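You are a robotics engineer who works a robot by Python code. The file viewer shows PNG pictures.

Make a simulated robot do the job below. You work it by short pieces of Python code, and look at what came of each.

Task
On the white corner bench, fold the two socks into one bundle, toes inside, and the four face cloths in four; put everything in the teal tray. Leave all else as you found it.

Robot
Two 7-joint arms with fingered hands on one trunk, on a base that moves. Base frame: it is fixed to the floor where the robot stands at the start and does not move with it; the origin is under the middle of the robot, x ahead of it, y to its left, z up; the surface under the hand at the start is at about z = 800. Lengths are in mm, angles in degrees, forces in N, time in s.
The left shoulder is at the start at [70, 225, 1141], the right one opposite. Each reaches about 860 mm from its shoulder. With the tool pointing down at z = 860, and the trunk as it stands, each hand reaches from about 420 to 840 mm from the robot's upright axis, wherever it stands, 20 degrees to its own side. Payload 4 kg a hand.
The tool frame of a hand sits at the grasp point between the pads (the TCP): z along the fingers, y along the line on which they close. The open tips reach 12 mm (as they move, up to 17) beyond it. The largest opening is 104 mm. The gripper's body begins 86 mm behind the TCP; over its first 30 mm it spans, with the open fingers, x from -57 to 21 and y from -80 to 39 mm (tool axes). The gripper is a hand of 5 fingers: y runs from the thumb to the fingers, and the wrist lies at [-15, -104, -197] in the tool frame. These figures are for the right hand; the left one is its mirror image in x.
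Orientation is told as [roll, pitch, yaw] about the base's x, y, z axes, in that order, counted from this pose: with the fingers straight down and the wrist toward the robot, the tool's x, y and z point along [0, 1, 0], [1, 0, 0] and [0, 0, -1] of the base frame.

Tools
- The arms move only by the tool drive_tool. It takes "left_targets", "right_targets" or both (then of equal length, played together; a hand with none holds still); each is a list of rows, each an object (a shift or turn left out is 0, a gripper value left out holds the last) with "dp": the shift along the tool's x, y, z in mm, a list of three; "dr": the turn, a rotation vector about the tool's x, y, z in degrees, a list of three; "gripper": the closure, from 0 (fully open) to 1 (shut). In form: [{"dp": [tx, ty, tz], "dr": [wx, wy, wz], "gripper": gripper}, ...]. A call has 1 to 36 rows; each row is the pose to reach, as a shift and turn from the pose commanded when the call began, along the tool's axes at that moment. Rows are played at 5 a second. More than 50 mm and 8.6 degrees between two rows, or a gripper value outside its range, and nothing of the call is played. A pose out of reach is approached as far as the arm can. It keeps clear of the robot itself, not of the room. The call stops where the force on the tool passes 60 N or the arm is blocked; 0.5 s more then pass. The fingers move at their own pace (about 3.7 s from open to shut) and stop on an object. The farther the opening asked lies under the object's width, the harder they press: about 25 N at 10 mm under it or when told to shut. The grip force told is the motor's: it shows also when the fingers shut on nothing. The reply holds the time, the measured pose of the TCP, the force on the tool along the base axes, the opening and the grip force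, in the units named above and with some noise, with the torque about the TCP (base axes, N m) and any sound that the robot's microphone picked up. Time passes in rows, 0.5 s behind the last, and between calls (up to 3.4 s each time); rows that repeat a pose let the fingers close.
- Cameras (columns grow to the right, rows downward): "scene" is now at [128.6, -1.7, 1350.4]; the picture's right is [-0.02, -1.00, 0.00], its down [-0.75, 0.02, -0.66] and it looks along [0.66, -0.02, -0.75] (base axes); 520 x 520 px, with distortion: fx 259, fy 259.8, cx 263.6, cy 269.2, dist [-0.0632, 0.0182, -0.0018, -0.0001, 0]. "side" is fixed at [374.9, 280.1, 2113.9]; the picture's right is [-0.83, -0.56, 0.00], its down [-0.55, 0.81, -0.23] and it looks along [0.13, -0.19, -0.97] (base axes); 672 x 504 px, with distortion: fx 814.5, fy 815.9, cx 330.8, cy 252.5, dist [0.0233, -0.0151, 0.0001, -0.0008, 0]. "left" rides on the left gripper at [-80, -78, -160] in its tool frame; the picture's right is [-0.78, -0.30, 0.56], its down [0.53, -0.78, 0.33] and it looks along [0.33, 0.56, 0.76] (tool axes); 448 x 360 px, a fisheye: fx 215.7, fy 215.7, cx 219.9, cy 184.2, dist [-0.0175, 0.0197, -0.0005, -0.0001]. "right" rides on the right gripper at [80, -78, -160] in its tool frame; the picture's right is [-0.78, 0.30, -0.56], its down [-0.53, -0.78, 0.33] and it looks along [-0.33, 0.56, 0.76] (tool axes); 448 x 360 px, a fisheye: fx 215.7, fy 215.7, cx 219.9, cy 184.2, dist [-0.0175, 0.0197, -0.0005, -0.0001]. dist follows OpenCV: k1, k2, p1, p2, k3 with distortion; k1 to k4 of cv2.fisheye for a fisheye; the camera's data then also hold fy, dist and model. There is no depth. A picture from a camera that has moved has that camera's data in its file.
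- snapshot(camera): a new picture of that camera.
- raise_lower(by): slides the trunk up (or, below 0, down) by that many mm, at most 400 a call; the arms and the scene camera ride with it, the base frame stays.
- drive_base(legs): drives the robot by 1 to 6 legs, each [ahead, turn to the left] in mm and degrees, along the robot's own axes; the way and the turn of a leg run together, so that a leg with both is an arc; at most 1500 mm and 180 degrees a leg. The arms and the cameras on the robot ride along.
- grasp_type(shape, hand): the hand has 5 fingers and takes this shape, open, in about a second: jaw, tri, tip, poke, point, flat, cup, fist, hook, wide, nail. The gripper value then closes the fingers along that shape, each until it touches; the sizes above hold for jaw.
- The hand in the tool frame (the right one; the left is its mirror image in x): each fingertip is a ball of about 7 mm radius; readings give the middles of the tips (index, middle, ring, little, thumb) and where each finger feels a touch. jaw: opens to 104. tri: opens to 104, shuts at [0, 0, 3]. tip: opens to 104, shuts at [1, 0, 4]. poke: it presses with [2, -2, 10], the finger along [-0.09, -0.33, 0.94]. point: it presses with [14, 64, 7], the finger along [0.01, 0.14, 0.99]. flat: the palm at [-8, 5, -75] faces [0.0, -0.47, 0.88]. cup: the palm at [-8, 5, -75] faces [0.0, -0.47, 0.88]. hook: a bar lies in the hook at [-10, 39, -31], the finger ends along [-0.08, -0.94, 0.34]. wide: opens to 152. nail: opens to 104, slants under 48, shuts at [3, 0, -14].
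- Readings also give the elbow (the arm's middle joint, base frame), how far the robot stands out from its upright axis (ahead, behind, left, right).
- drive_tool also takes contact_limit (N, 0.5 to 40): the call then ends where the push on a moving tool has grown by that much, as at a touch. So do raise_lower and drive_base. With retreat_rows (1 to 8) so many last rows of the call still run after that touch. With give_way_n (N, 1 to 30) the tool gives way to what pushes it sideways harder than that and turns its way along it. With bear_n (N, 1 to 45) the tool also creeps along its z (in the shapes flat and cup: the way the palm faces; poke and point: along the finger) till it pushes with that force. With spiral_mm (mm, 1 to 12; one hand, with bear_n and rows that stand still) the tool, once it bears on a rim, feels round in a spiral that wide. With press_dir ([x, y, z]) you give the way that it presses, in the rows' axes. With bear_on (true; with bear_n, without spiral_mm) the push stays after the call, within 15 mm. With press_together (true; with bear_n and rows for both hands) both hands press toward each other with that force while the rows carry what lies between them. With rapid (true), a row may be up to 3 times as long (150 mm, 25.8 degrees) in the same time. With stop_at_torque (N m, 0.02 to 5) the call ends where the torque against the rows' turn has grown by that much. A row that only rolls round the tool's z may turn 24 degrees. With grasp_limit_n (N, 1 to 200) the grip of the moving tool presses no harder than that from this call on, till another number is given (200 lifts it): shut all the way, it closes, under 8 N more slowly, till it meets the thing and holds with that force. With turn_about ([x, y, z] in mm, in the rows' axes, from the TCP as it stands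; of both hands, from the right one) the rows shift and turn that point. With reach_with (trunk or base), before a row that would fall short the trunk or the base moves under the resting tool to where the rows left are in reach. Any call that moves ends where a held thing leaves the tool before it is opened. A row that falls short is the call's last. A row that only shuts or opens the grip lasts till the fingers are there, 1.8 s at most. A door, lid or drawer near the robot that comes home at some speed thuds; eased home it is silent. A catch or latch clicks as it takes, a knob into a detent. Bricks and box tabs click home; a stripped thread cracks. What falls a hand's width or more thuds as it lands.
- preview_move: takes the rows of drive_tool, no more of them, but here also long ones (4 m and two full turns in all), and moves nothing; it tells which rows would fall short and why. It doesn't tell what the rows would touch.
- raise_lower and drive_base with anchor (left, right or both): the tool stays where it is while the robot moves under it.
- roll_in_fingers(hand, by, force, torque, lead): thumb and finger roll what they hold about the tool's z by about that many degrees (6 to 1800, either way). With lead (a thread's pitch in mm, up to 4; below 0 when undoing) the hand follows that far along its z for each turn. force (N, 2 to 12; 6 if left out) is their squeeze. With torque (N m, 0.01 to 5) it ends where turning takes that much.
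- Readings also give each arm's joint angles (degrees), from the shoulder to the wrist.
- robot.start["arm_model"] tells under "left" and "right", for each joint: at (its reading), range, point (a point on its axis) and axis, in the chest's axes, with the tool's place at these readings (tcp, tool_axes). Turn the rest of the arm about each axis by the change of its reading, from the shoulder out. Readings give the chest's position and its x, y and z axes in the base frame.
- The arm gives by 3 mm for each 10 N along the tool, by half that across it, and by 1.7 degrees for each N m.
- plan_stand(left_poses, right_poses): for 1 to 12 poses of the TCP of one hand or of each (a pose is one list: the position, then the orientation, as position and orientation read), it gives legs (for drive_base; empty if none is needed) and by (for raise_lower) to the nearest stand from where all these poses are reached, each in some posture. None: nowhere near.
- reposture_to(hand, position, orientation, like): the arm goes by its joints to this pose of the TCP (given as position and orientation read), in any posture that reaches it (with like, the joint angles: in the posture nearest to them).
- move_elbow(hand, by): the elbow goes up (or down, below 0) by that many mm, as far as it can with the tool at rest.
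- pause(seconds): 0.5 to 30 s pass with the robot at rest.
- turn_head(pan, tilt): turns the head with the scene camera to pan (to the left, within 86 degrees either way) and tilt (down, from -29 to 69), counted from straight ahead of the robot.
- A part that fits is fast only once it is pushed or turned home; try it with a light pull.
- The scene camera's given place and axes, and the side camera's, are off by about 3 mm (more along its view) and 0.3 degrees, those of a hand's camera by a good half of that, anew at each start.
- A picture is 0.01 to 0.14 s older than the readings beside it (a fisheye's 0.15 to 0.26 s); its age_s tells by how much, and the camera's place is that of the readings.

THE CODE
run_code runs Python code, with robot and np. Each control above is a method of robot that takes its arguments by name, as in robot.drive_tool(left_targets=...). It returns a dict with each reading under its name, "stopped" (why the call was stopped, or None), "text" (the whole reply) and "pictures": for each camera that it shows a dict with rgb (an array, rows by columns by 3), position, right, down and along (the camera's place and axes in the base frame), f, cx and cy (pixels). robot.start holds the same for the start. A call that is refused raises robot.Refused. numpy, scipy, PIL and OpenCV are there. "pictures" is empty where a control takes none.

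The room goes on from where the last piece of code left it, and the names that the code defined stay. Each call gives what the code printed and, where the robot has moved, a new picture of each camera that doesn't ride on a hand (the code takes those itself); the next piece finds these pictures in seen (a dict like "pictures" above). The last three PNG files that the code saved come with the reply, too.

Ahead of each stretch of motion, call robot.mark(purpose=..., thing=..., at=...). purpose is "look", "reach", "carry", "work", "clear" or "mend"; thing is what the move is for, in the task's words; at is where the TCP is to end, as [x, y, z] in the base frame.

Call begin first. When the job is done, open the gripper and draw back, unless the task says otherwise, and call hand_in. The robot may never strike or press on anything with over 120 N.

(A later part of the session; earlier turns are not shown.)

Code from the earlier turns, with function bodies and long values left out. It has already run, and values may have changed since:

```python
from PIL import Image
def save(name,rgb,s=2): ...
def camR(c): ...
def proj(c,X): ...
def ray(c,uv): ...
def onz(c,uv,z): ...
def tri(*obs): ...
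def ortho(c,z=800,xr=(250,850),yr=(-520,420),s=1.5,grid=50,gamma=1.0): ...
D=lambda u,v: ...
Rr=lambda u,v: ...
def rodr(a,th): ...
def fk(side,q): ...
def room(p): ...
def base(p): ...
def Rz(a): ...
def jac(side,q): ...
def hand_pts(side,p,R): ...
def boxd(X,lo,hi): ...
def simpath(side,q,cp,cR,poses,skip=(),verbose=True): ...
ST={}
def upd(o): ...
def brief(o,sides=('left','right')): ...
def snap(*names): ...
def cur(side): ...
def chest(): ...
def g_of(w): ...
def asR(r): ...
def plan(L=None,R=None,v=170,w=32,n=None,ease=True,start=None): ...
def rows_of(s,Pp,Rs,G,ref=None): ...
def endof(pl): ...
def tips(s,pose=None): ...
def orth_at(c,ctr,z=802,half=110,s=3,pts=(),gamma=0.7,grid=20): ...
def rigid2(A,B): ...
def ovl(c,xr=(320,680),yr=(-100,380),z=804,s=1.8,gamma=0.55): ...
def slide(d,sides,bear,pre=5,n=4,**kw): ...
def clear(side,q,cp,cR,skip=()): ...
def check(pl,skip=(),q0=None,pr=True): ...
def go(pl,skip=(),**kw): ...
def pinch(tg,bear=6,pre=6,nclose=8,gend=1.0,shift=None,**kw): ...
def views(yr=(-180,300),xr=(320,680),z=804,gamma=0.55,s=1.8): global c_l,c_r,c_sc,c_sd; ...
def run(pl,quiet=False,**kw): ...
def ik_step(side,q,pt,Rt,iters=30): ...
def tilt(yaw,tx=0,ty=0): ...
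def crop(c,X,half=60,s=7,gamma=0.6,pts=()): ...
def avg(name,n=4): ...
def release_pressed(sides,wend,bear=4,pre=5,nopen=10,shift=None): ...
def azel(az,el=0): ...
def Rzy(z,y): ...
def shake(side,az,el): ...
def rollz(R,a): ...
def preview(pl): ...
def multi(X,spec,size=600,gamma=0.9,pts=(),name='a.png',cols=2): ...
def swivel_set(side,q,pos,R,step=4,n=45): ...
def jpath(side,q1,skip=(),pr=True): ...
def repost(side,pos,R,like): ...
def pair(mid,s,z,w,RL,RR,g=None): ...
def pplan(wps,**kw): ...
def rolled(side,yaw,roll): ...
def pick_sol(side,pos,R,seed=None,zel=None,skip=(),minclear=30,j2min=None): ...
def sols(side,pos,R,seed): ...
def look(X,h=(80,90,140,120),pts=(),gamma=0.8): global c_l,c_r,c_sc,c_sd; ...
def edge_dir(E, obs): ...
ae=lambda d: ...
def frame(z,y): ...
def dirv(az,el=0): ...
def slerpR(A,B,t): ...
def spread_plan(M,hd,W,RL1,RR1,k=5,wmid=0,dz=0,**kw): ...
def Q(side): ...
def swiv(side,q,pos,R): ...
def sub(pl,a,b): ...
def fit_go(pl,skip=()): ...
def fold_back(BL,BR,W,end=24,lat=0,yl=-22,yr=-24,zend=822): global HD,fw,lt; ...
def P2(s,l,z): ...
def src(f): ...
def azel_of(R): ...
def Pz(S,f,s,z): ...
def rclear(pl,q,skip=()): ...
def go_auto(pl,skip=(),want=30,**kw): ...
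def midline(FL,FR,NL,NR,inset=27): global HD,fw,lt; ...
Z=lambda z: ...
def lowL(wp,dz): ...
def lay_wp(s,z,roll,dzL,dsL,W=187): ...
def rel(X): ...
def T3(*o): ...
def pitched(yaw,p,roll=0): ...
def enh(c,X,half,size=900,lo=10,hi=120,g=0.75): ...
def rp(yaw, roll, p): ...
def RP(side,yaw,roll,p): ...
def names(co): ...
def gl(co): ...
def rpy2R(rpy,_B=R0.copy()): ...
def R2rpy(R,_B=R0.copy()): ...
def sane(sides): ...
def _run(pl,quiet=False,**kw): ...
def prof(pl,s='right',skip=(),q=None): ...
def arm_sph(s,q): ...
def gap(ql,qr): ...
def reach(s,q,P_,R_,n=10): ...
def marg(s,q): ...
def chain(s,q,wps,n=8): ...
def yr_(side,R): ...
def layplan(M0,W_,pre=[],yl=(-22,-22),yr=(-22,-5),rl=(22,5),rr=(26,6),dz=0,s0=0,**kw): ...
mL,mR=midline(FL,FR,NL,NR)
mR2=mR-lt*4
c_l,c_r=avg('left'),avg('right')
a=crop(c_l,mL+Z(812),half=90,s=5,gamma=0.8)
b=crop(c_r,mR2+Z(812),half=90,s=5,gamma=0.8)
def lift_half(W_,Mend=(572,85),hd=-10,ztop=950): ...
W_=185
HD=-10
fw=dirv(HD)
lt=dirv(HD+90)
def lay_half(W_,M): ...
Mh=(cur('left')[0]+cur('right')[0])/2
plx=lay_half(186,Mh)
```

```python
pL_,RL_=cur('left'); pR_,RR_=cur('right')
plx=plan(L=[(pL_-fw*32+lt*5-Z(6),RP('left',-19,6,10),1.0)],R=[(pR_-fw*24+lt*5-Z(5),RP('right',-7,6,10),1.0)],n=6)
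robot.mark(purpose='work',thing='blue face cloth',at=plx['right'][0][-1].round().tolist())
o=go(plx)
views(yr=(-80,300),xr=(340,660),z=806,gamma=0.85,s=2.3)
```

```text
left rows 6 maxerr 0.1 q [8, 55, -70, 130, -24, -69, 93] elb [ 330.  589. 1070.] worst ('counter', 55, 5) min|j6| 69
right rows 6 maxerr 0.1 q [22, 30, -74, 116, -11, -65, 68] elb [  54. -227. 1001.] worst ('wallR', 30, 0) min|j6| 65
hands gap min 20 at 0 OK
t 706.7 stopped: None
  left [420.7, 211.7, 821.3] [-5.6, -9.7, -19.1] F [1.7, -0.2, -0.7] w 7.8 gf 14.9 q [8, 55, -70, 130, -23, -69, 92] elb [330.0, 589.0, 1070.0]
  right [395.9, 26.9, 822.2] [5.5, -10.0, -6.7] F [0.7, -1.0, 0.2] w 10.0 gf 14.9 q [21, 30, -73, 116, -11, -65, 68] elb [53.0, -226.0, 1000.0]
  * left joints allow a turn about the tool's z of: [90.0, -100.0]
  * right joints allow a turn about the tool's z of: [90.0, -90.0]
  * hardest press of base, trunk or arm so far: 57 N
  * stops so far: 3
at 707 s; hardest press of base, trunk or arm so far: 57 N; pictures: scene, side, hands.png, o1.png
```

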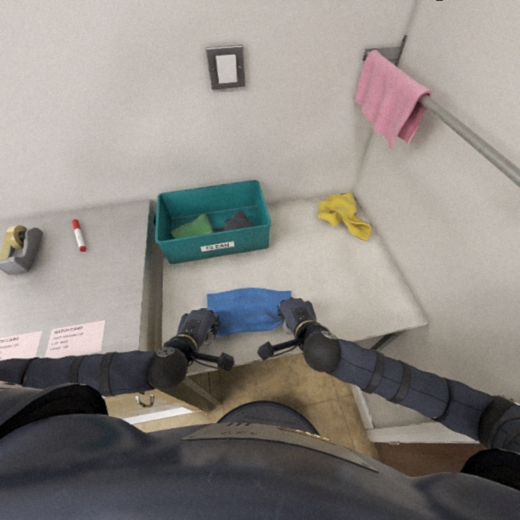

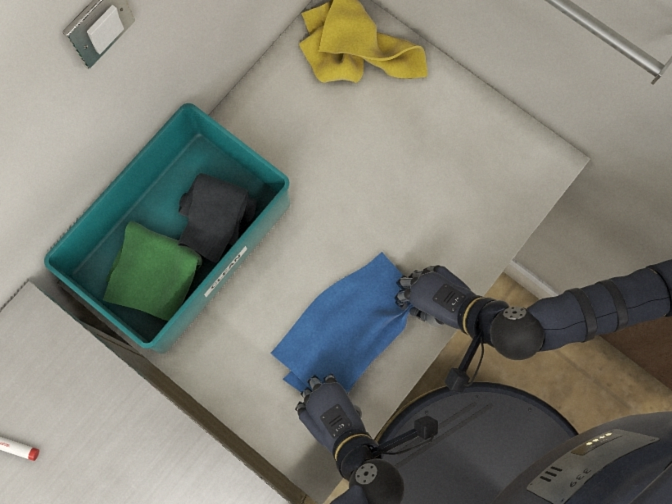

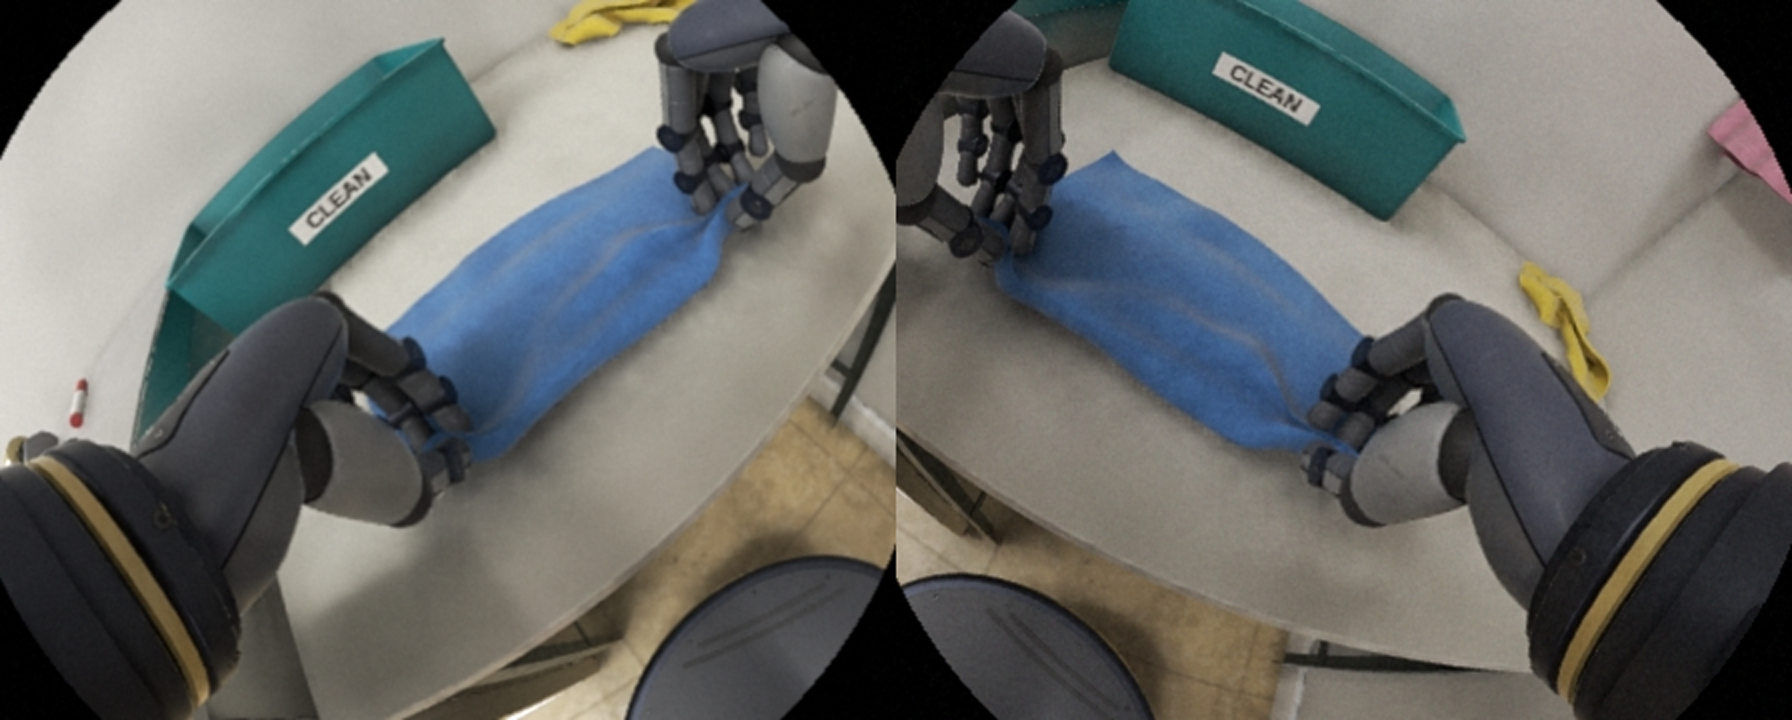

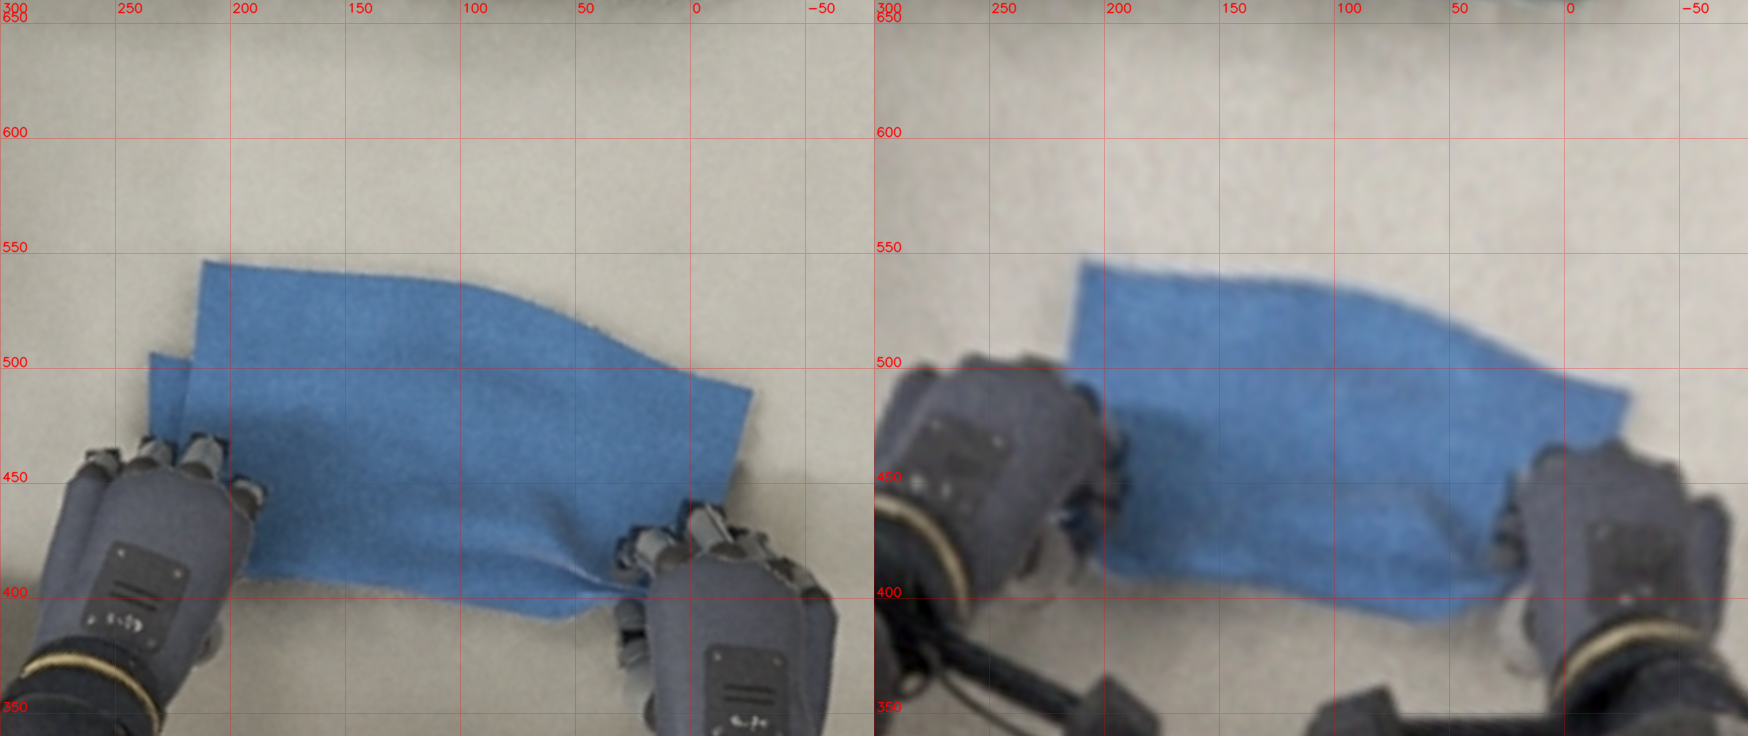

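```python
pL_,RL_=cur('left')
robot.mark(purpose='reach',thing='blue face cloth',at=[526,176,815])
plx=plan(L=[(pL_-fw*16+Z(5),RL_,g_of(34))],n=6,ease=False)
o=go(plx)
RLc=rolled('left',-93,3)
plx=plan(L=[(pL_-fw*14+Z(45),rolled('left',-30,5),g_of(42)),((480,195,875),rolled('left',-68,4),g_of(44)),((526,177,836),RLc,g_of(44))],v=120,w=34)
o=go(plx)
T=tips('left')[[0,1,4]]; T[:,2]=804; print(T.round())
views(yr=(-80,300),xr=(340,660),z=805,gamma=0.85,s=2.3)
Image.fromarray(crop(c_l,[510,190,805],half=100,s=4.5,gamma=0.8,pts=T)).save('a.png')
```

```text
left rows 6 maxerr 0.0 q [6, 55, -70, 132, -26, -71, 93] elb [ 324.  592. 1069.] worst ('counter', 57, 0) min|j6| 70
hands gap min 25 at 0 OK
t 708.3 stopped: None
  left [404.2, 214.8, 825.1] [-5.6, -9.6, -19.1] F [1.6, -1.4, -0.3] w 30.3 gf 0.1 q [7, 55, -72, 132, -26, -71, 94] elb [326.0, 591.0, 1071.0]
  * left joints allow a turn about the tool's z of: [90.0, -100.0]
  * hardest press of base, trunk or arm so far: 57 N
  * stops so far: 3
left rows 13 maxerr 0.1 q [53, 56, -85, 99, 91, -37, -38] elb [ 446.  543. 1155.] worst ('counter', 70, 0) min|j6| 34
hands gap min 32 at 0 OK
t 711.3 stopped: None
  left [526.6, 175.8, 837.2] [-3.0, -0.4, -93.2] F [-0.1, 1.5, -0.6] w 41.4 gf 0.0 q [52, 56, -84, 99, 91, -37, -39] elb [445.0, 544.0, 1153.0]
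  * left joints allow a turn about the tool's z of: [160.0, -180.0]
  * hardest press of base, trunk or arm so far: 57 N
  * stops so far: 3
[[519. 147. 804.]
 [536. 146. 804.]
 [528. 205. 804.]]
at 711 s; hardest press of base, trunk or arm so far: 57 N; pictures: scene, side, hands.png, o1.png, a.png
```

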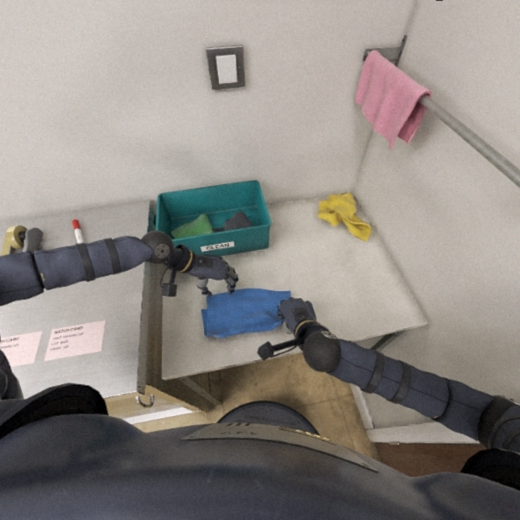

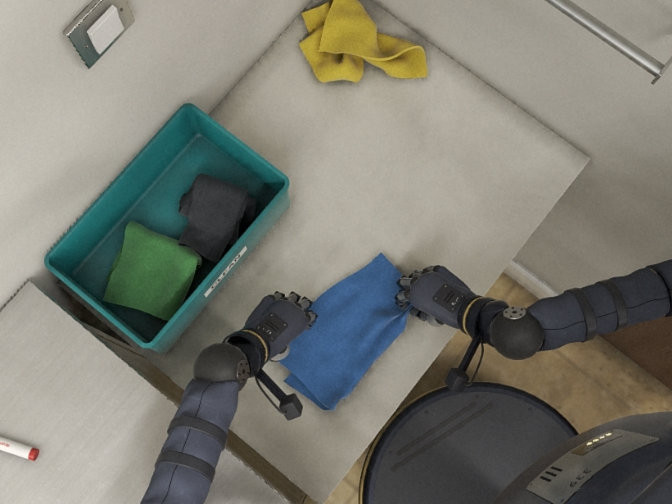

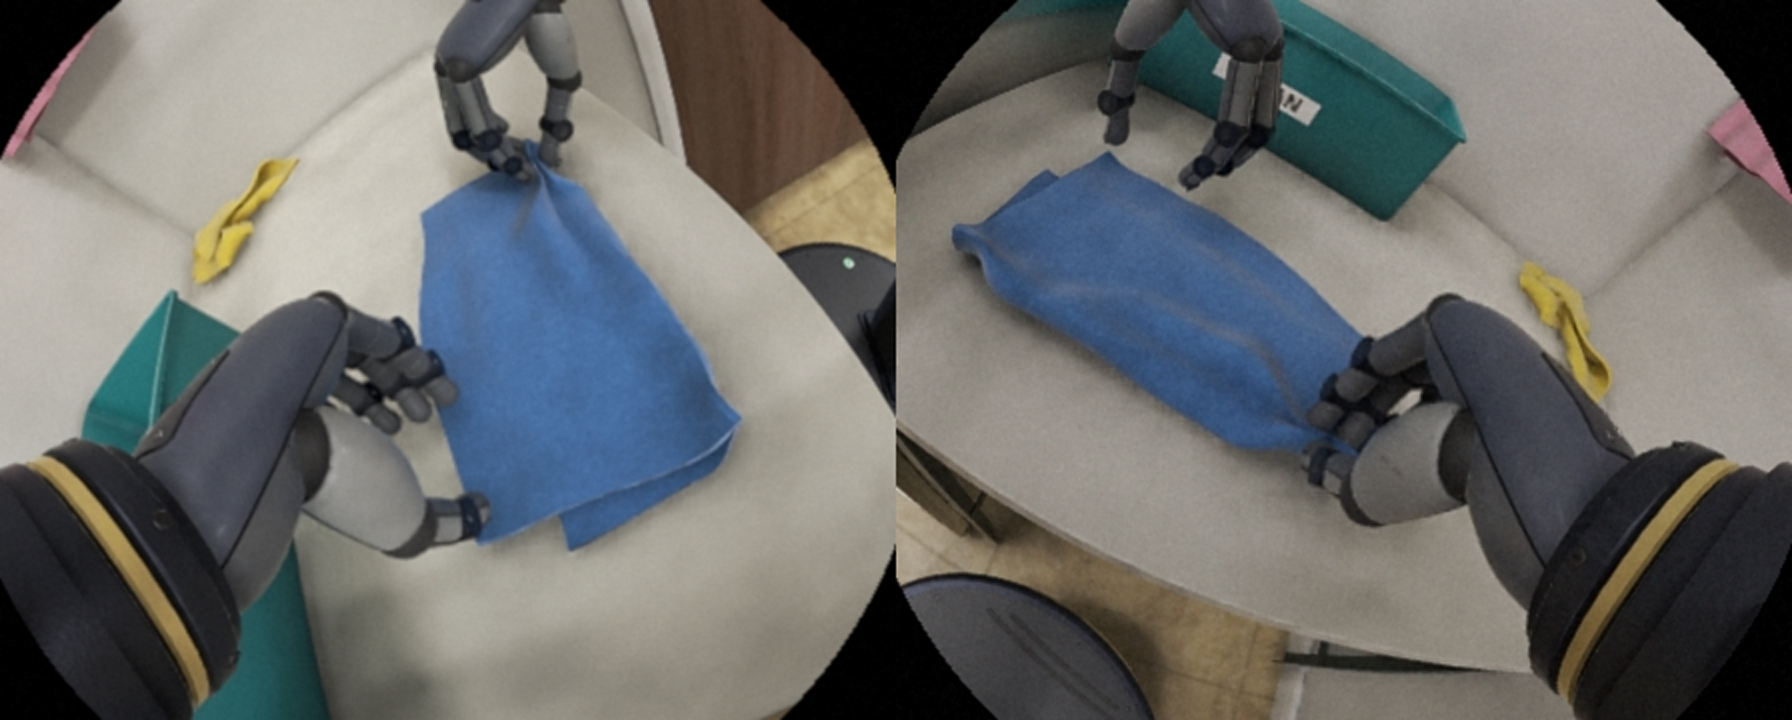

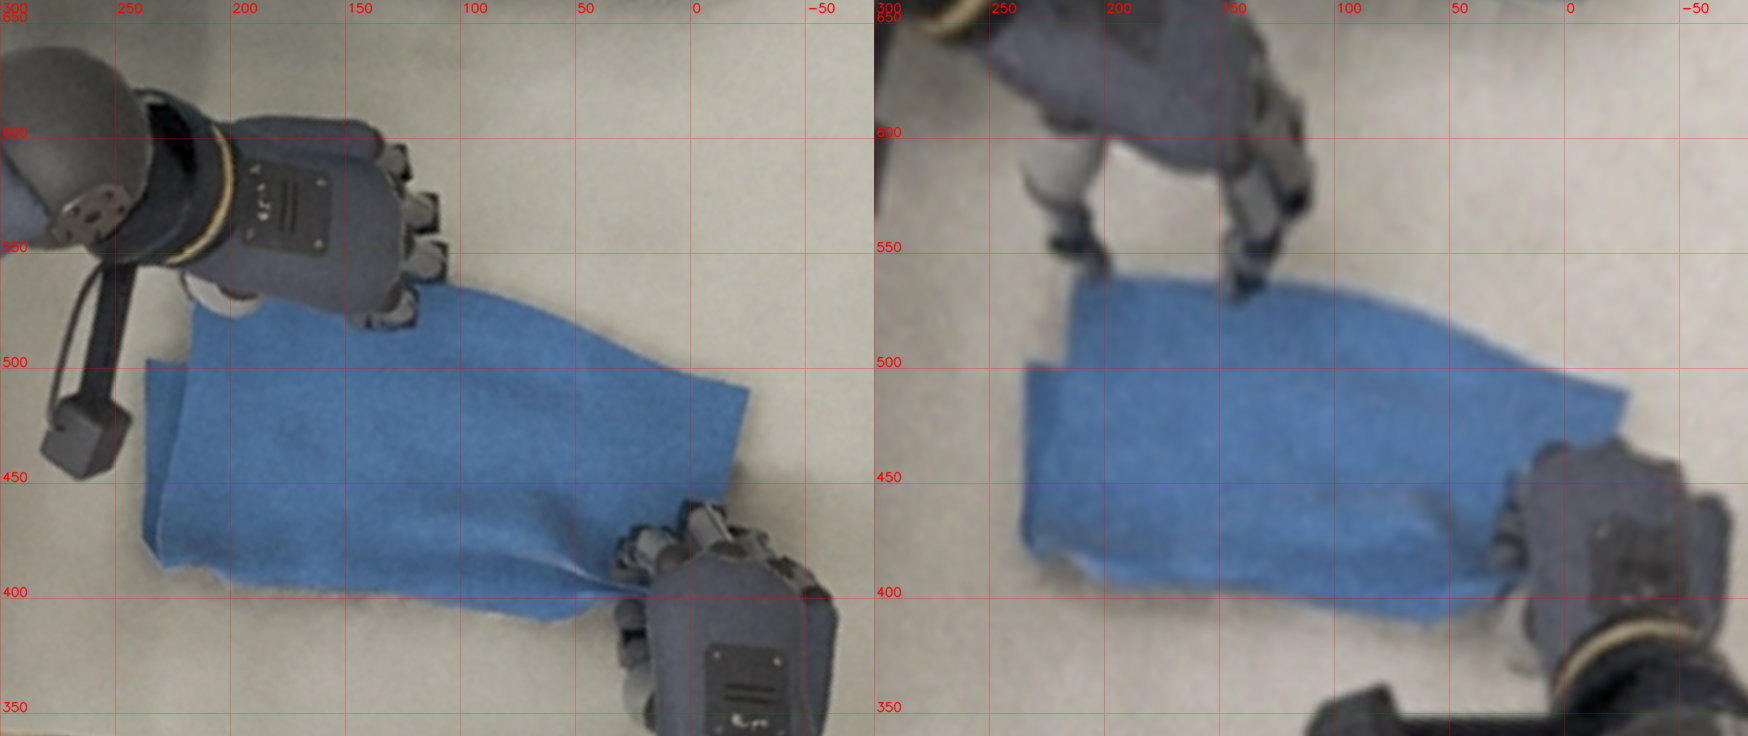

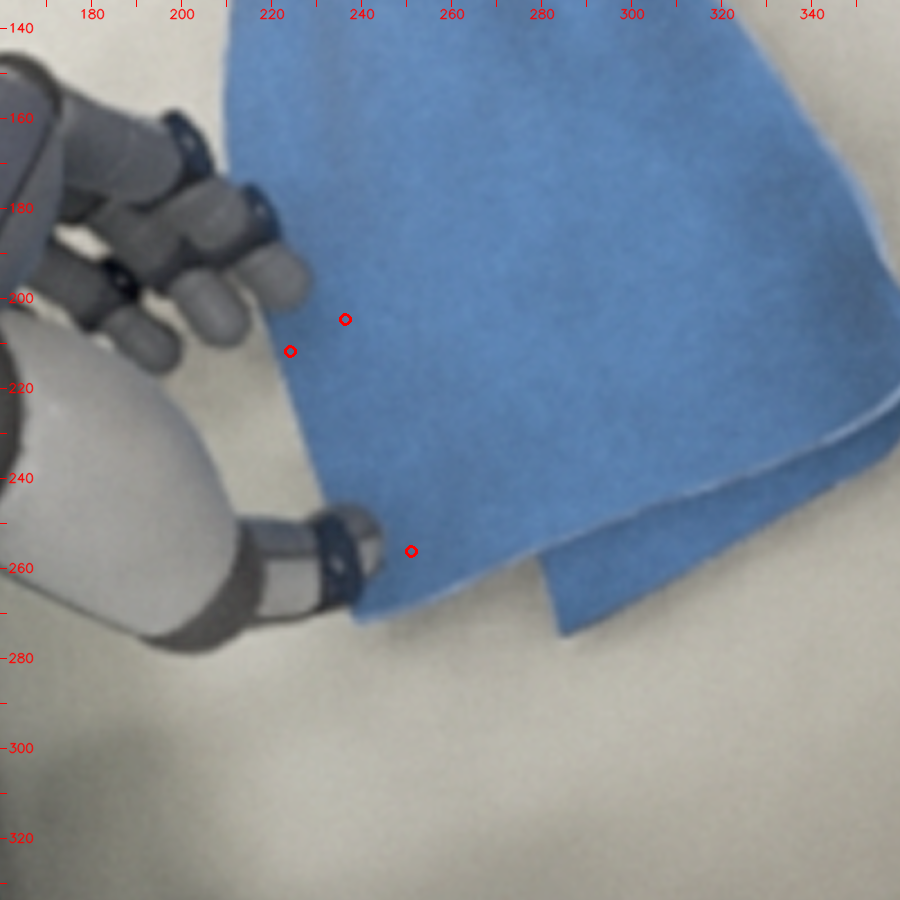

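```python
robot.mark(purpose='work',thing='blue face cloth',at=[486,178,822])
o=pinch({'left':[524,175,818]},bear=7,pre=6,nclose=10,shift={'left':21},grasp_limit_n=15)
p,Rn=cur('left')
assert ST['left_grip_width']>7
plx=plan(L=[(p+[-10,4,38],Rn,1.0),(p+[-30,18,48],rolled('left',-88,3),1.0),(p+[-40,22,26],rolled('left',-85,3),1.0),(p+[-39,22,10],rolled('left',-85,3),1.0)],v=60)
o=go(plx)
views(yr=(-80,300),xr=(340,660),z=806,gamma=0.85,s=2.3)
```

```text
t 715.6 stopped: None
  left [522.4, 154.0, 813.2] [-2.8, -0.6, -93.1] F [-0.4, 3.8, 7.3] w 8.9 gf 14.7 q [50, 52, -84, 96, 88, -36, -37] elb [449.0, 523.0, 1134.0]
  * left joints allow a turn about the tool's z of: [160.0, -140.0]
  * hardest press of base, trunk or arm so far: 57 N
  * stops so far: 3
left rows 11 maxerr 0.2 q [48, 58, -86, 108, 68, -31, -12] elb [ 432.  557. 1147.] worst ('counter', 82, 10) min|j6| 31
hands gap min 114 at 9 OK
t 718.3 stopped: None
  left [483.2, 176.5, 819.6] [-2.8, 0.5, -85.4] F [-0.3, 1.8, 1.1] w 4.8 gf 14.9 q [47, 58, -85, 108, 68, -32, -12] elb [431.0, 556.0, 1143.0]
  * left joints allow a turn about the tool's z of: [180.0, -120.0]
  * hardest press of base, trunk or arm so far: 57 N
  * stops so far: 3
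at 718 s; hardest press of base, trunk or arm so far: 57 N; pictures: scene, side, hands.png, o1.png
```

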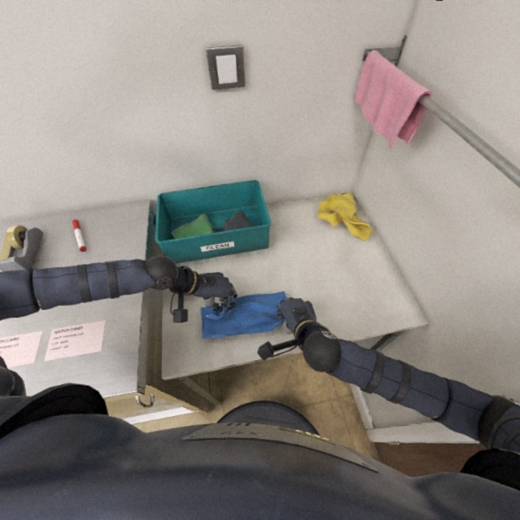

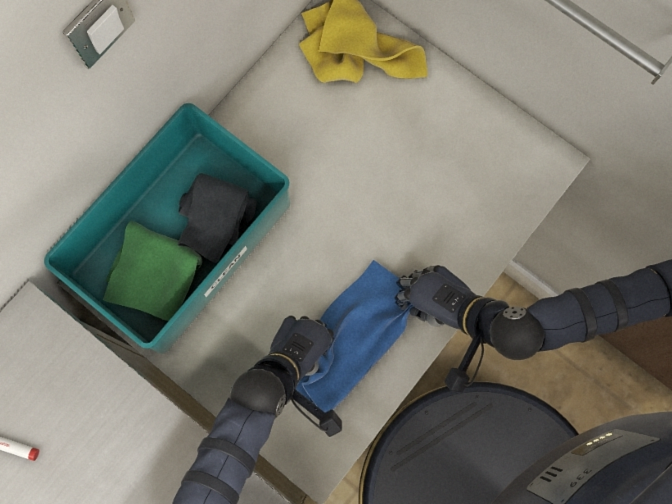

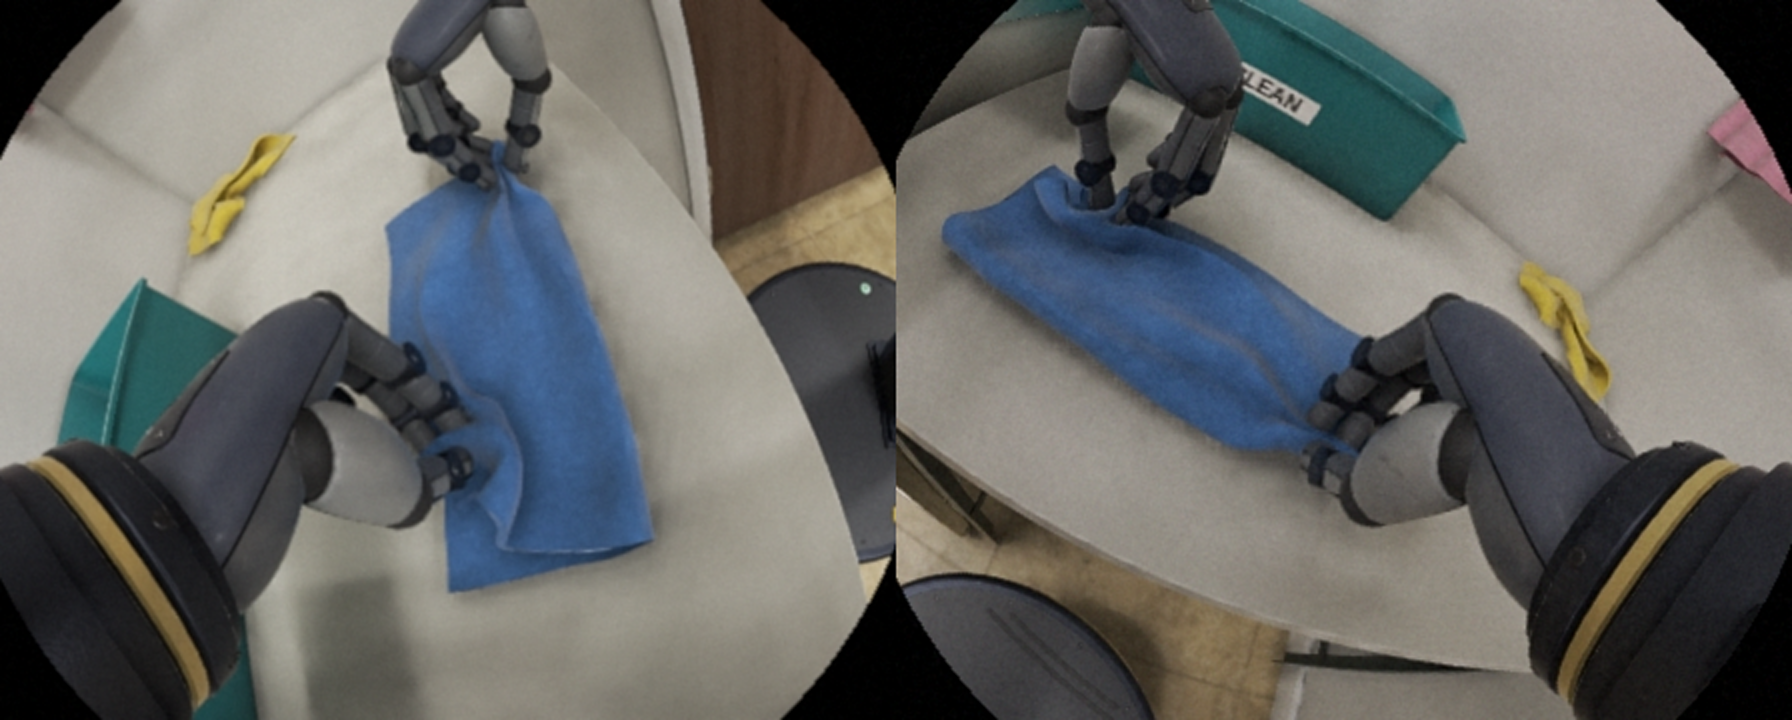

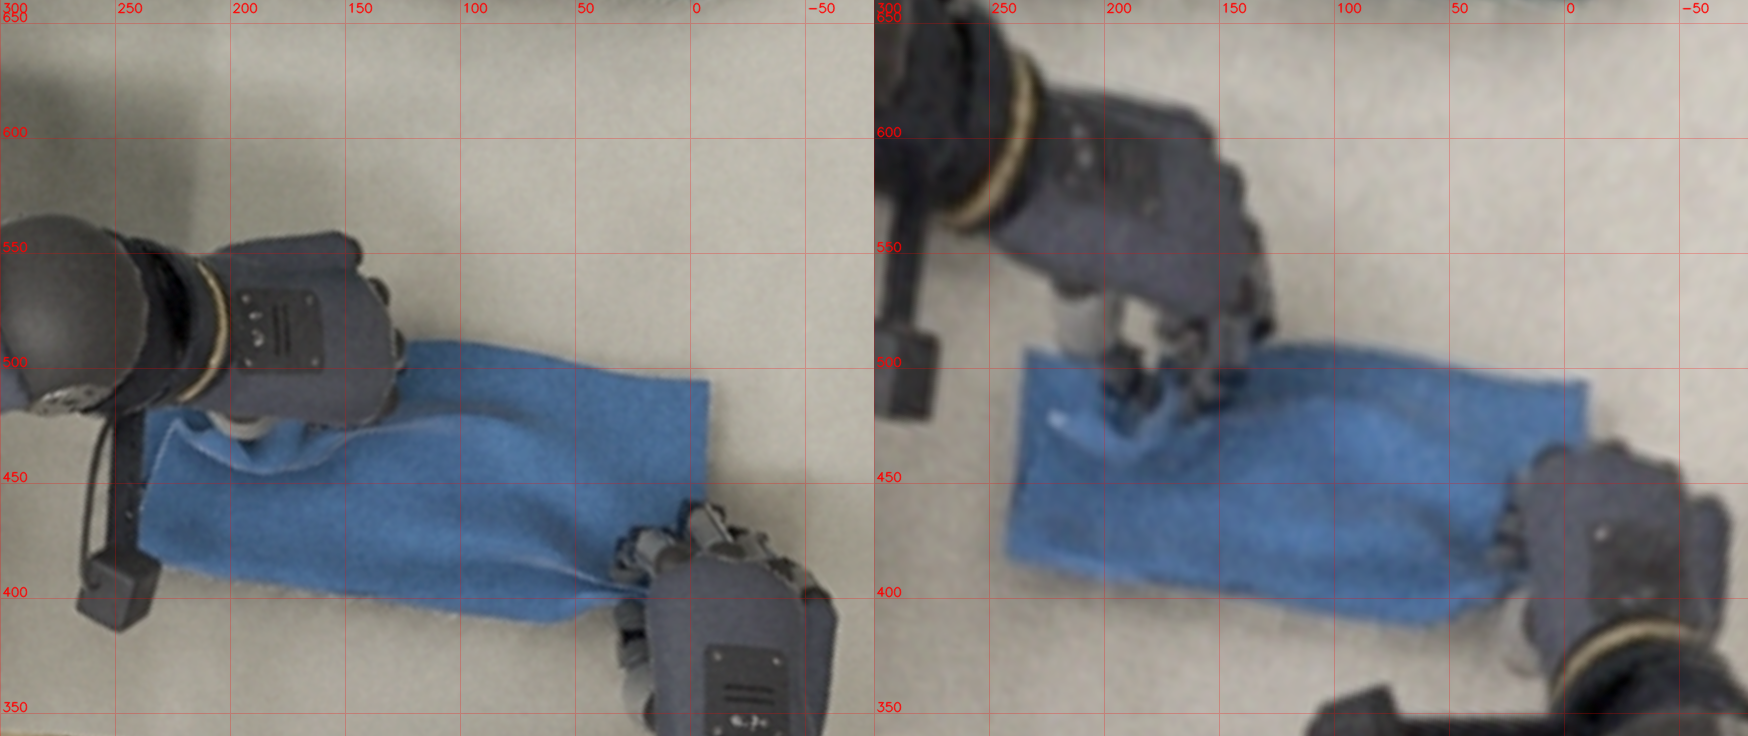

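```python
p,Rn=cur('left')
Rt=rolled('left',-85,-8)
plx=plan(L=[((480,177,855),Rn,1.0),((472,177,888),Rt,1.0)],v=60)
o=go(plx)
look([460,170,830],h=(50,80,130,110))
```

```text
left rows 8 maxerr 0.2 q [47, 64, -80, 125, 45, -41, 7] elb [ 421.  579. 1163.] worst ('counter', 83, 0) min|j6| 33
hands gap min 113 at 7 OK
t 720.4 stopped: None
  left [472.7, 176.8, 888.2] [7.8, -0.2, -84.9] F [-0.1, 0.6, -3.2] w 4.4 gf 14.9 q [48, 64, -81, 125, 45, -40, 7] elb [423.0, 579.0, 1165.0]
  * left joints allow a turn about the tool's z of: [230.0, -140.0]
  * hardest press of base, trunk or arm so far: 57 N
  * stops so far: 3
at 721 s; hardest press of base, trunk or arm so far: 57 N; pictures: scene, side, a.png
```

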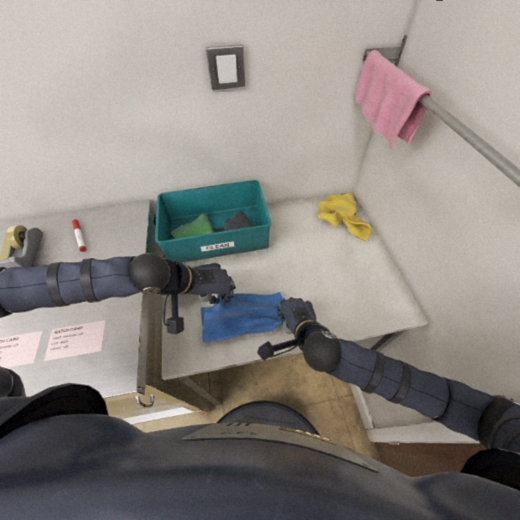

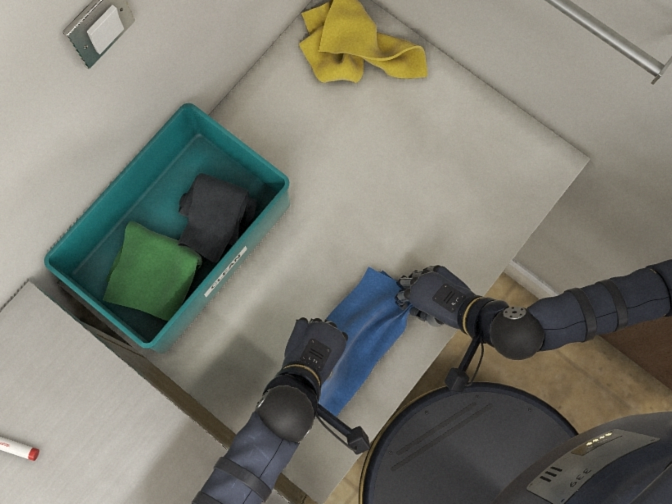

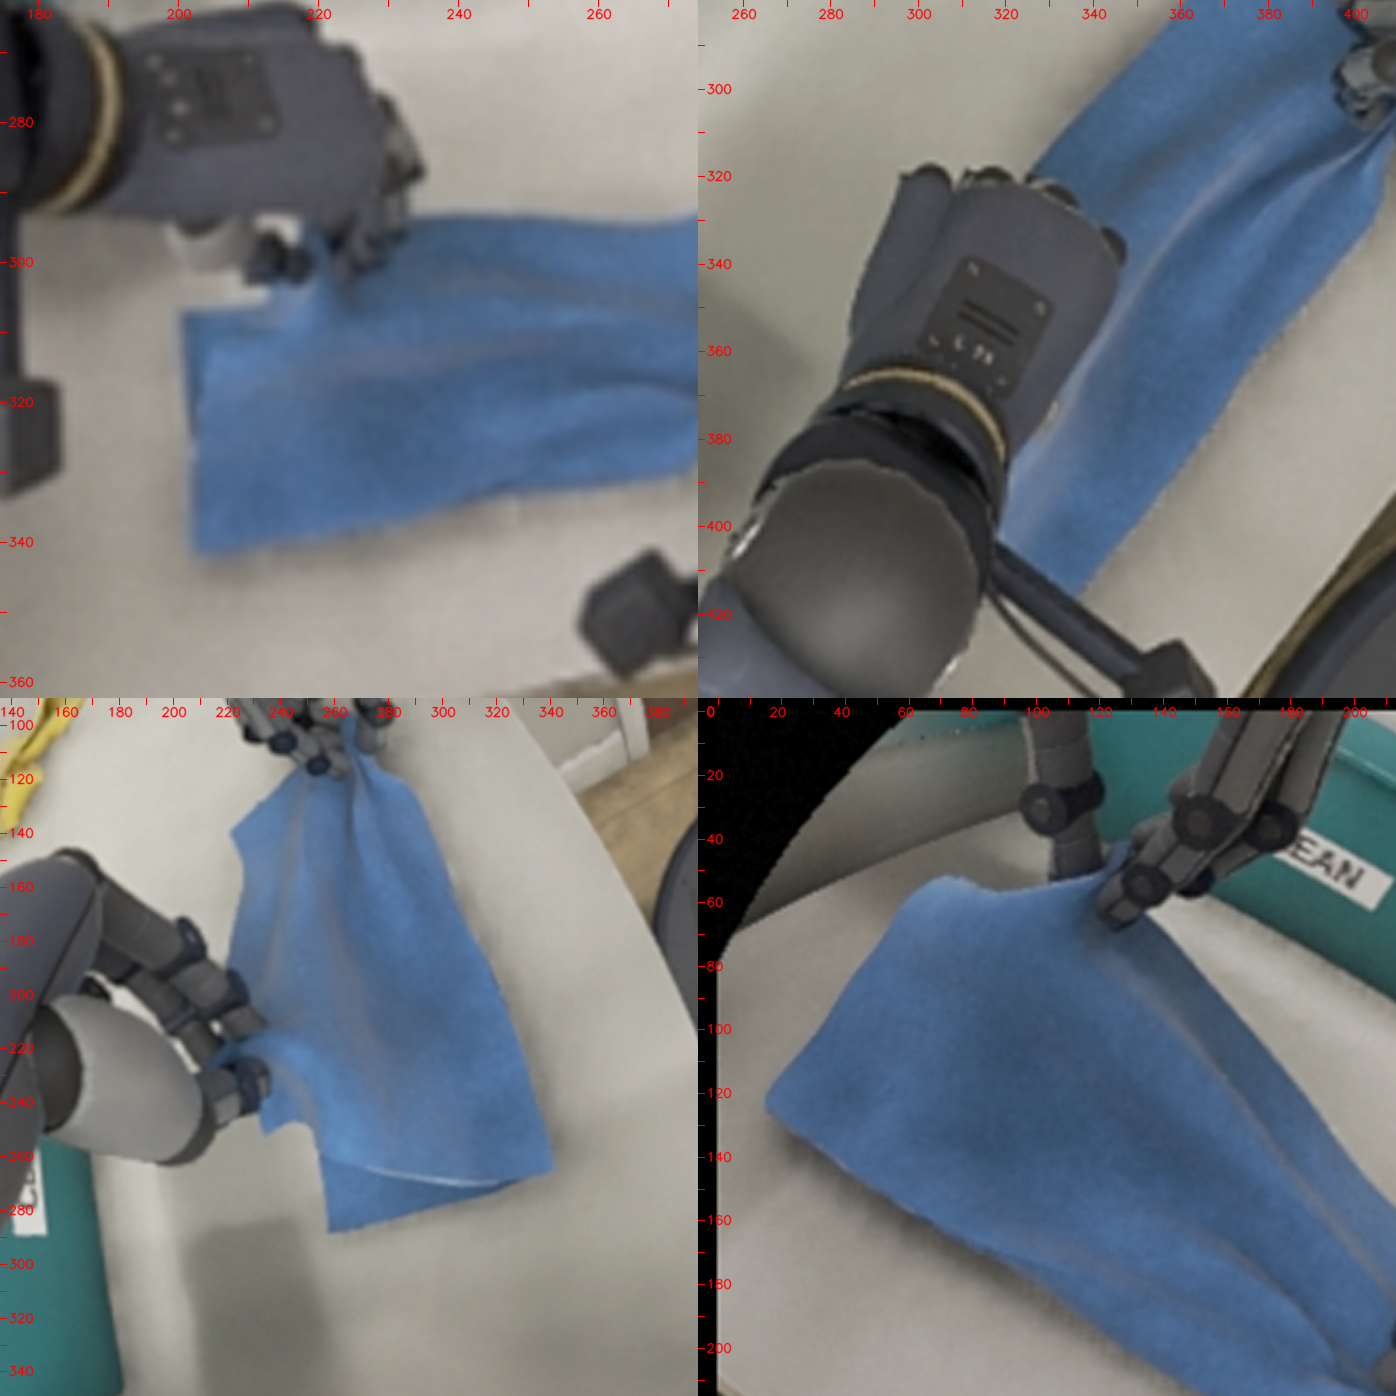

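```python
plx=plan(L=[((468,177,855),rolled('left',-85,-6),1.0),((474,177,832),rolled('left',-85,-2),1.0),((481,177,823),rolled('left',-85,2),1.0)],v=55)
o=go(plx)
p,Rn=cur('left')
plx=plan(L=[(p-Rn[:,1]*20+Z(2),Rn,g_of(46)),(p-Rn[:,1]*22+Z(36),Rn,g_of(60))],v=50,ease=False)
o=go(plx)
views(yr=(-80,300),xr=(340,660),z=806,gamma=0.85,s=2.3)
```

```text
left rows 8 maxerr 0.2 q [49, 59, -88, 110, 65, -30, -9] elb [ 433.  558. 1151.] worst ('counter', 83, 7) min|j6| 30
hands gap min 105 at 3 OK
t 722.6 stopped: None
  left [480.3, 177.3, 823.0] [-2.1, 0.0, -85.0] F [0.5, 0.9, 0.4] w 3.7 gf 15.2 q [48, 59, -87, 110, 65, -31, -9] elb [432.0, 559.0, 1149.0]
  * left joints allow a turn about the tool's z of: [190.0, -120.0]
  * hardest press of base, trunk or arm so far: 57 N
  * stops so far: 3
left rows 11 maxerr 0.1 q [51, 65, -86, 116, 69, -33, -11] elb [ 423.  584. 1175.] worst ('counter', 79, 4) min|j6| 29
hands gap min 117 at 0 OK
t 725.2 stopped: None
  left [478.4, 200.1, 859.2] [-2.0, 0.0, -84.9] F [0.2, 0.5, -2.1] w 58.8 gf 0.0 q [50, 65, -86, 116, 69, -33, -11] elb [422.0, 584.0, 1175.0]
  * left joints allow a turn about the tool's z of: [190.0, -110.0]
  * hardest press of base, trunk or arm so far: 57 N
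  * stops so far: 3
at 725 s; hardest press of base, trunk or arm so far: 57 N; pictures: scene, side, hands.png, o1.png
```

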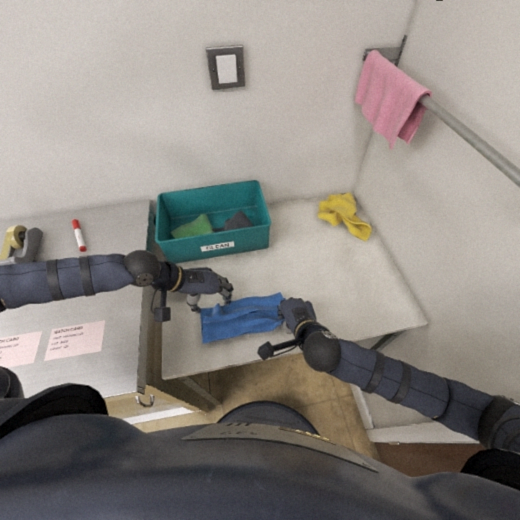

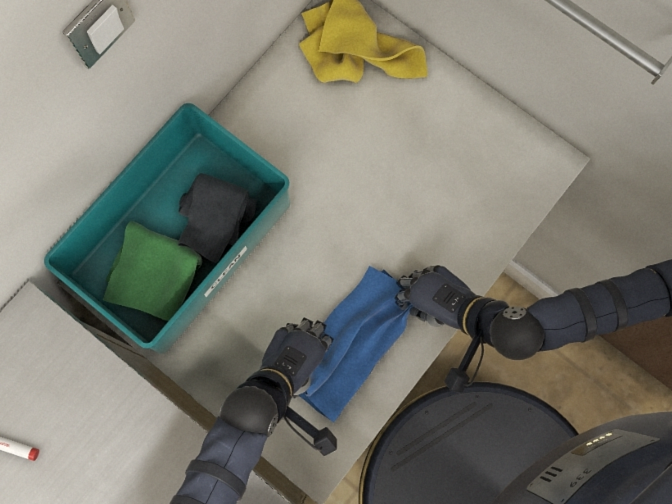

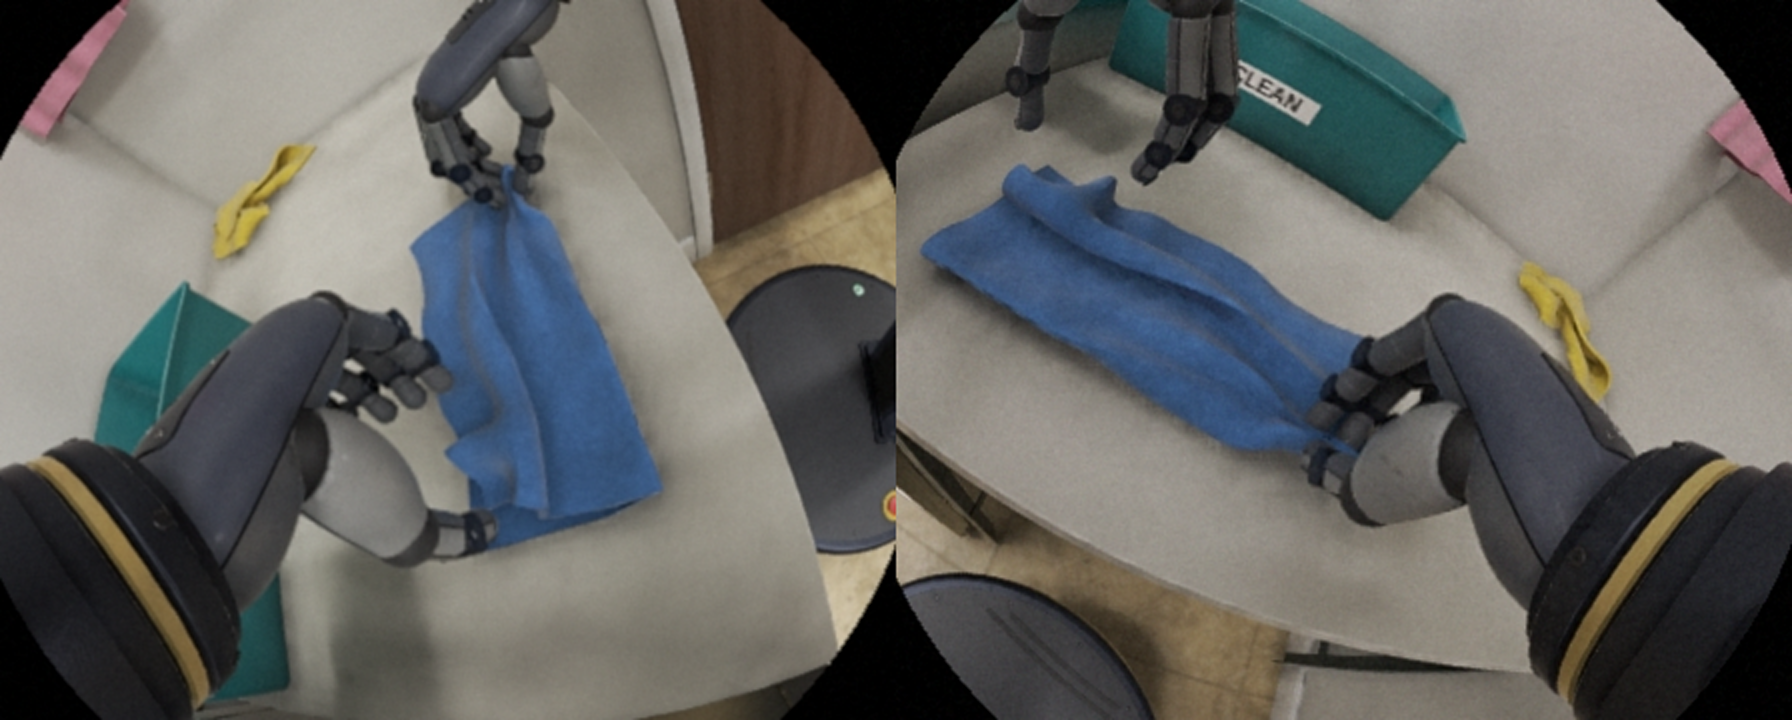

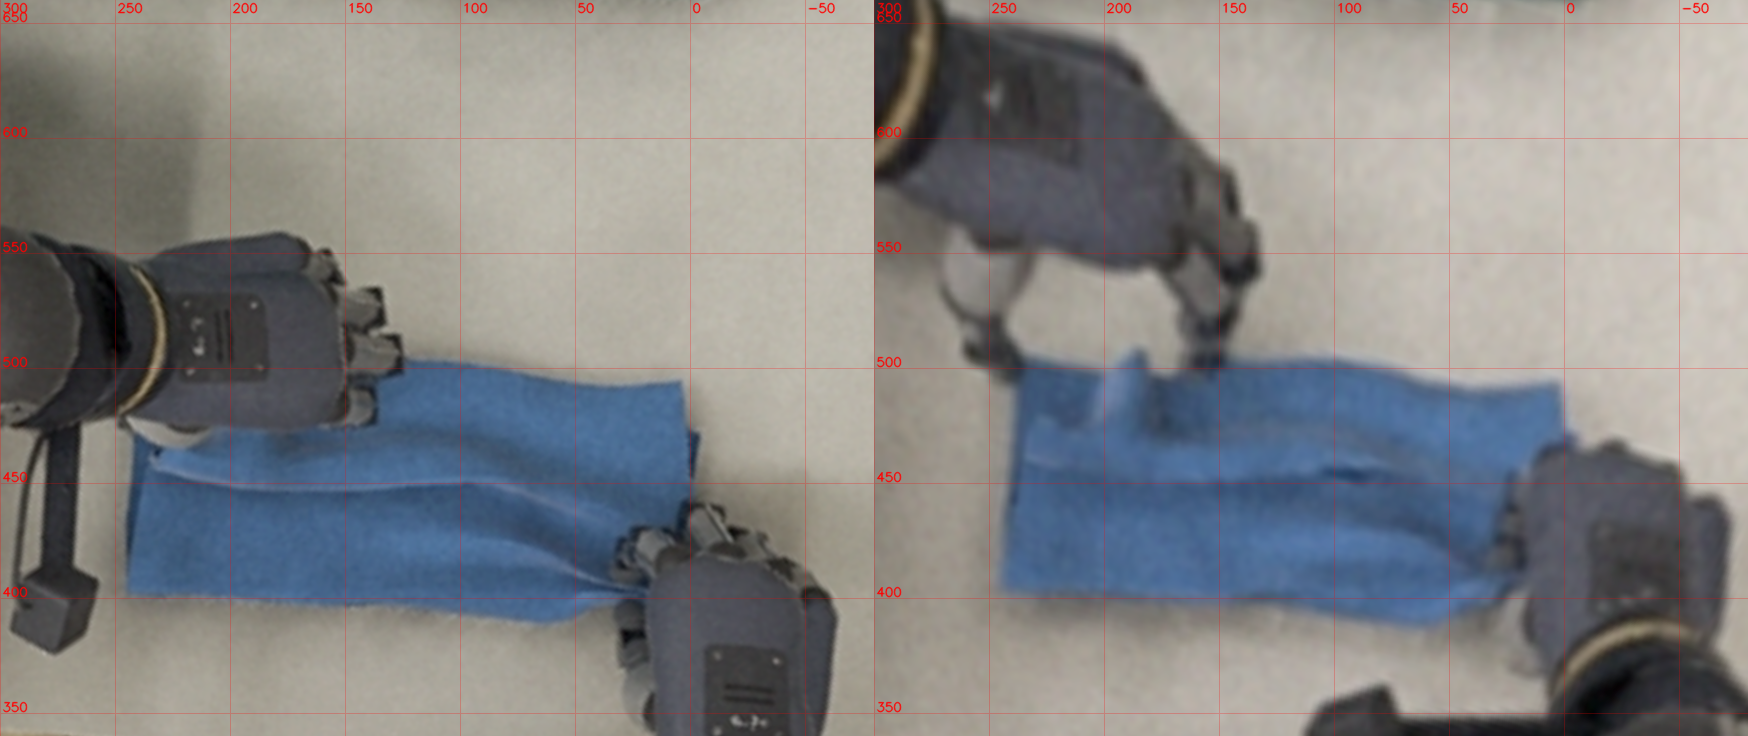

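```python
c_sc,c_sd,c_l,c_r=avg('scene'),avg('side'),avg('left'),avg('right')
X=[470,190,815]
a=enh(c_l,X,60,900,10,170,0.9); b=enh(c_r,X,60,900,10,170,0.9)
Image.fromarray(np.hstack([a,b])).save('a.png')
print('ridge end',tri((c_l,(223,226)),(c_r,(108,88.5))))
print('ruck end',tri((c_l,(273,259)),(c_r,(60,84))))
print('fold end',tri((c_l,(330,245)),(c_r,(13,124))))
```

```text
ridge end (array([498.4, 186.2, 823.3]), [0.7, 0.7])
ruck end (array([460.5, 235.9, 825.4]), [5.6, 4.9])
fold end (array([402.8, 246.5, 811.6]), [0.2, 0.2])
at 725 s; hardest press of base, trunk or arm so far: 57 N; pictures: a.png
```

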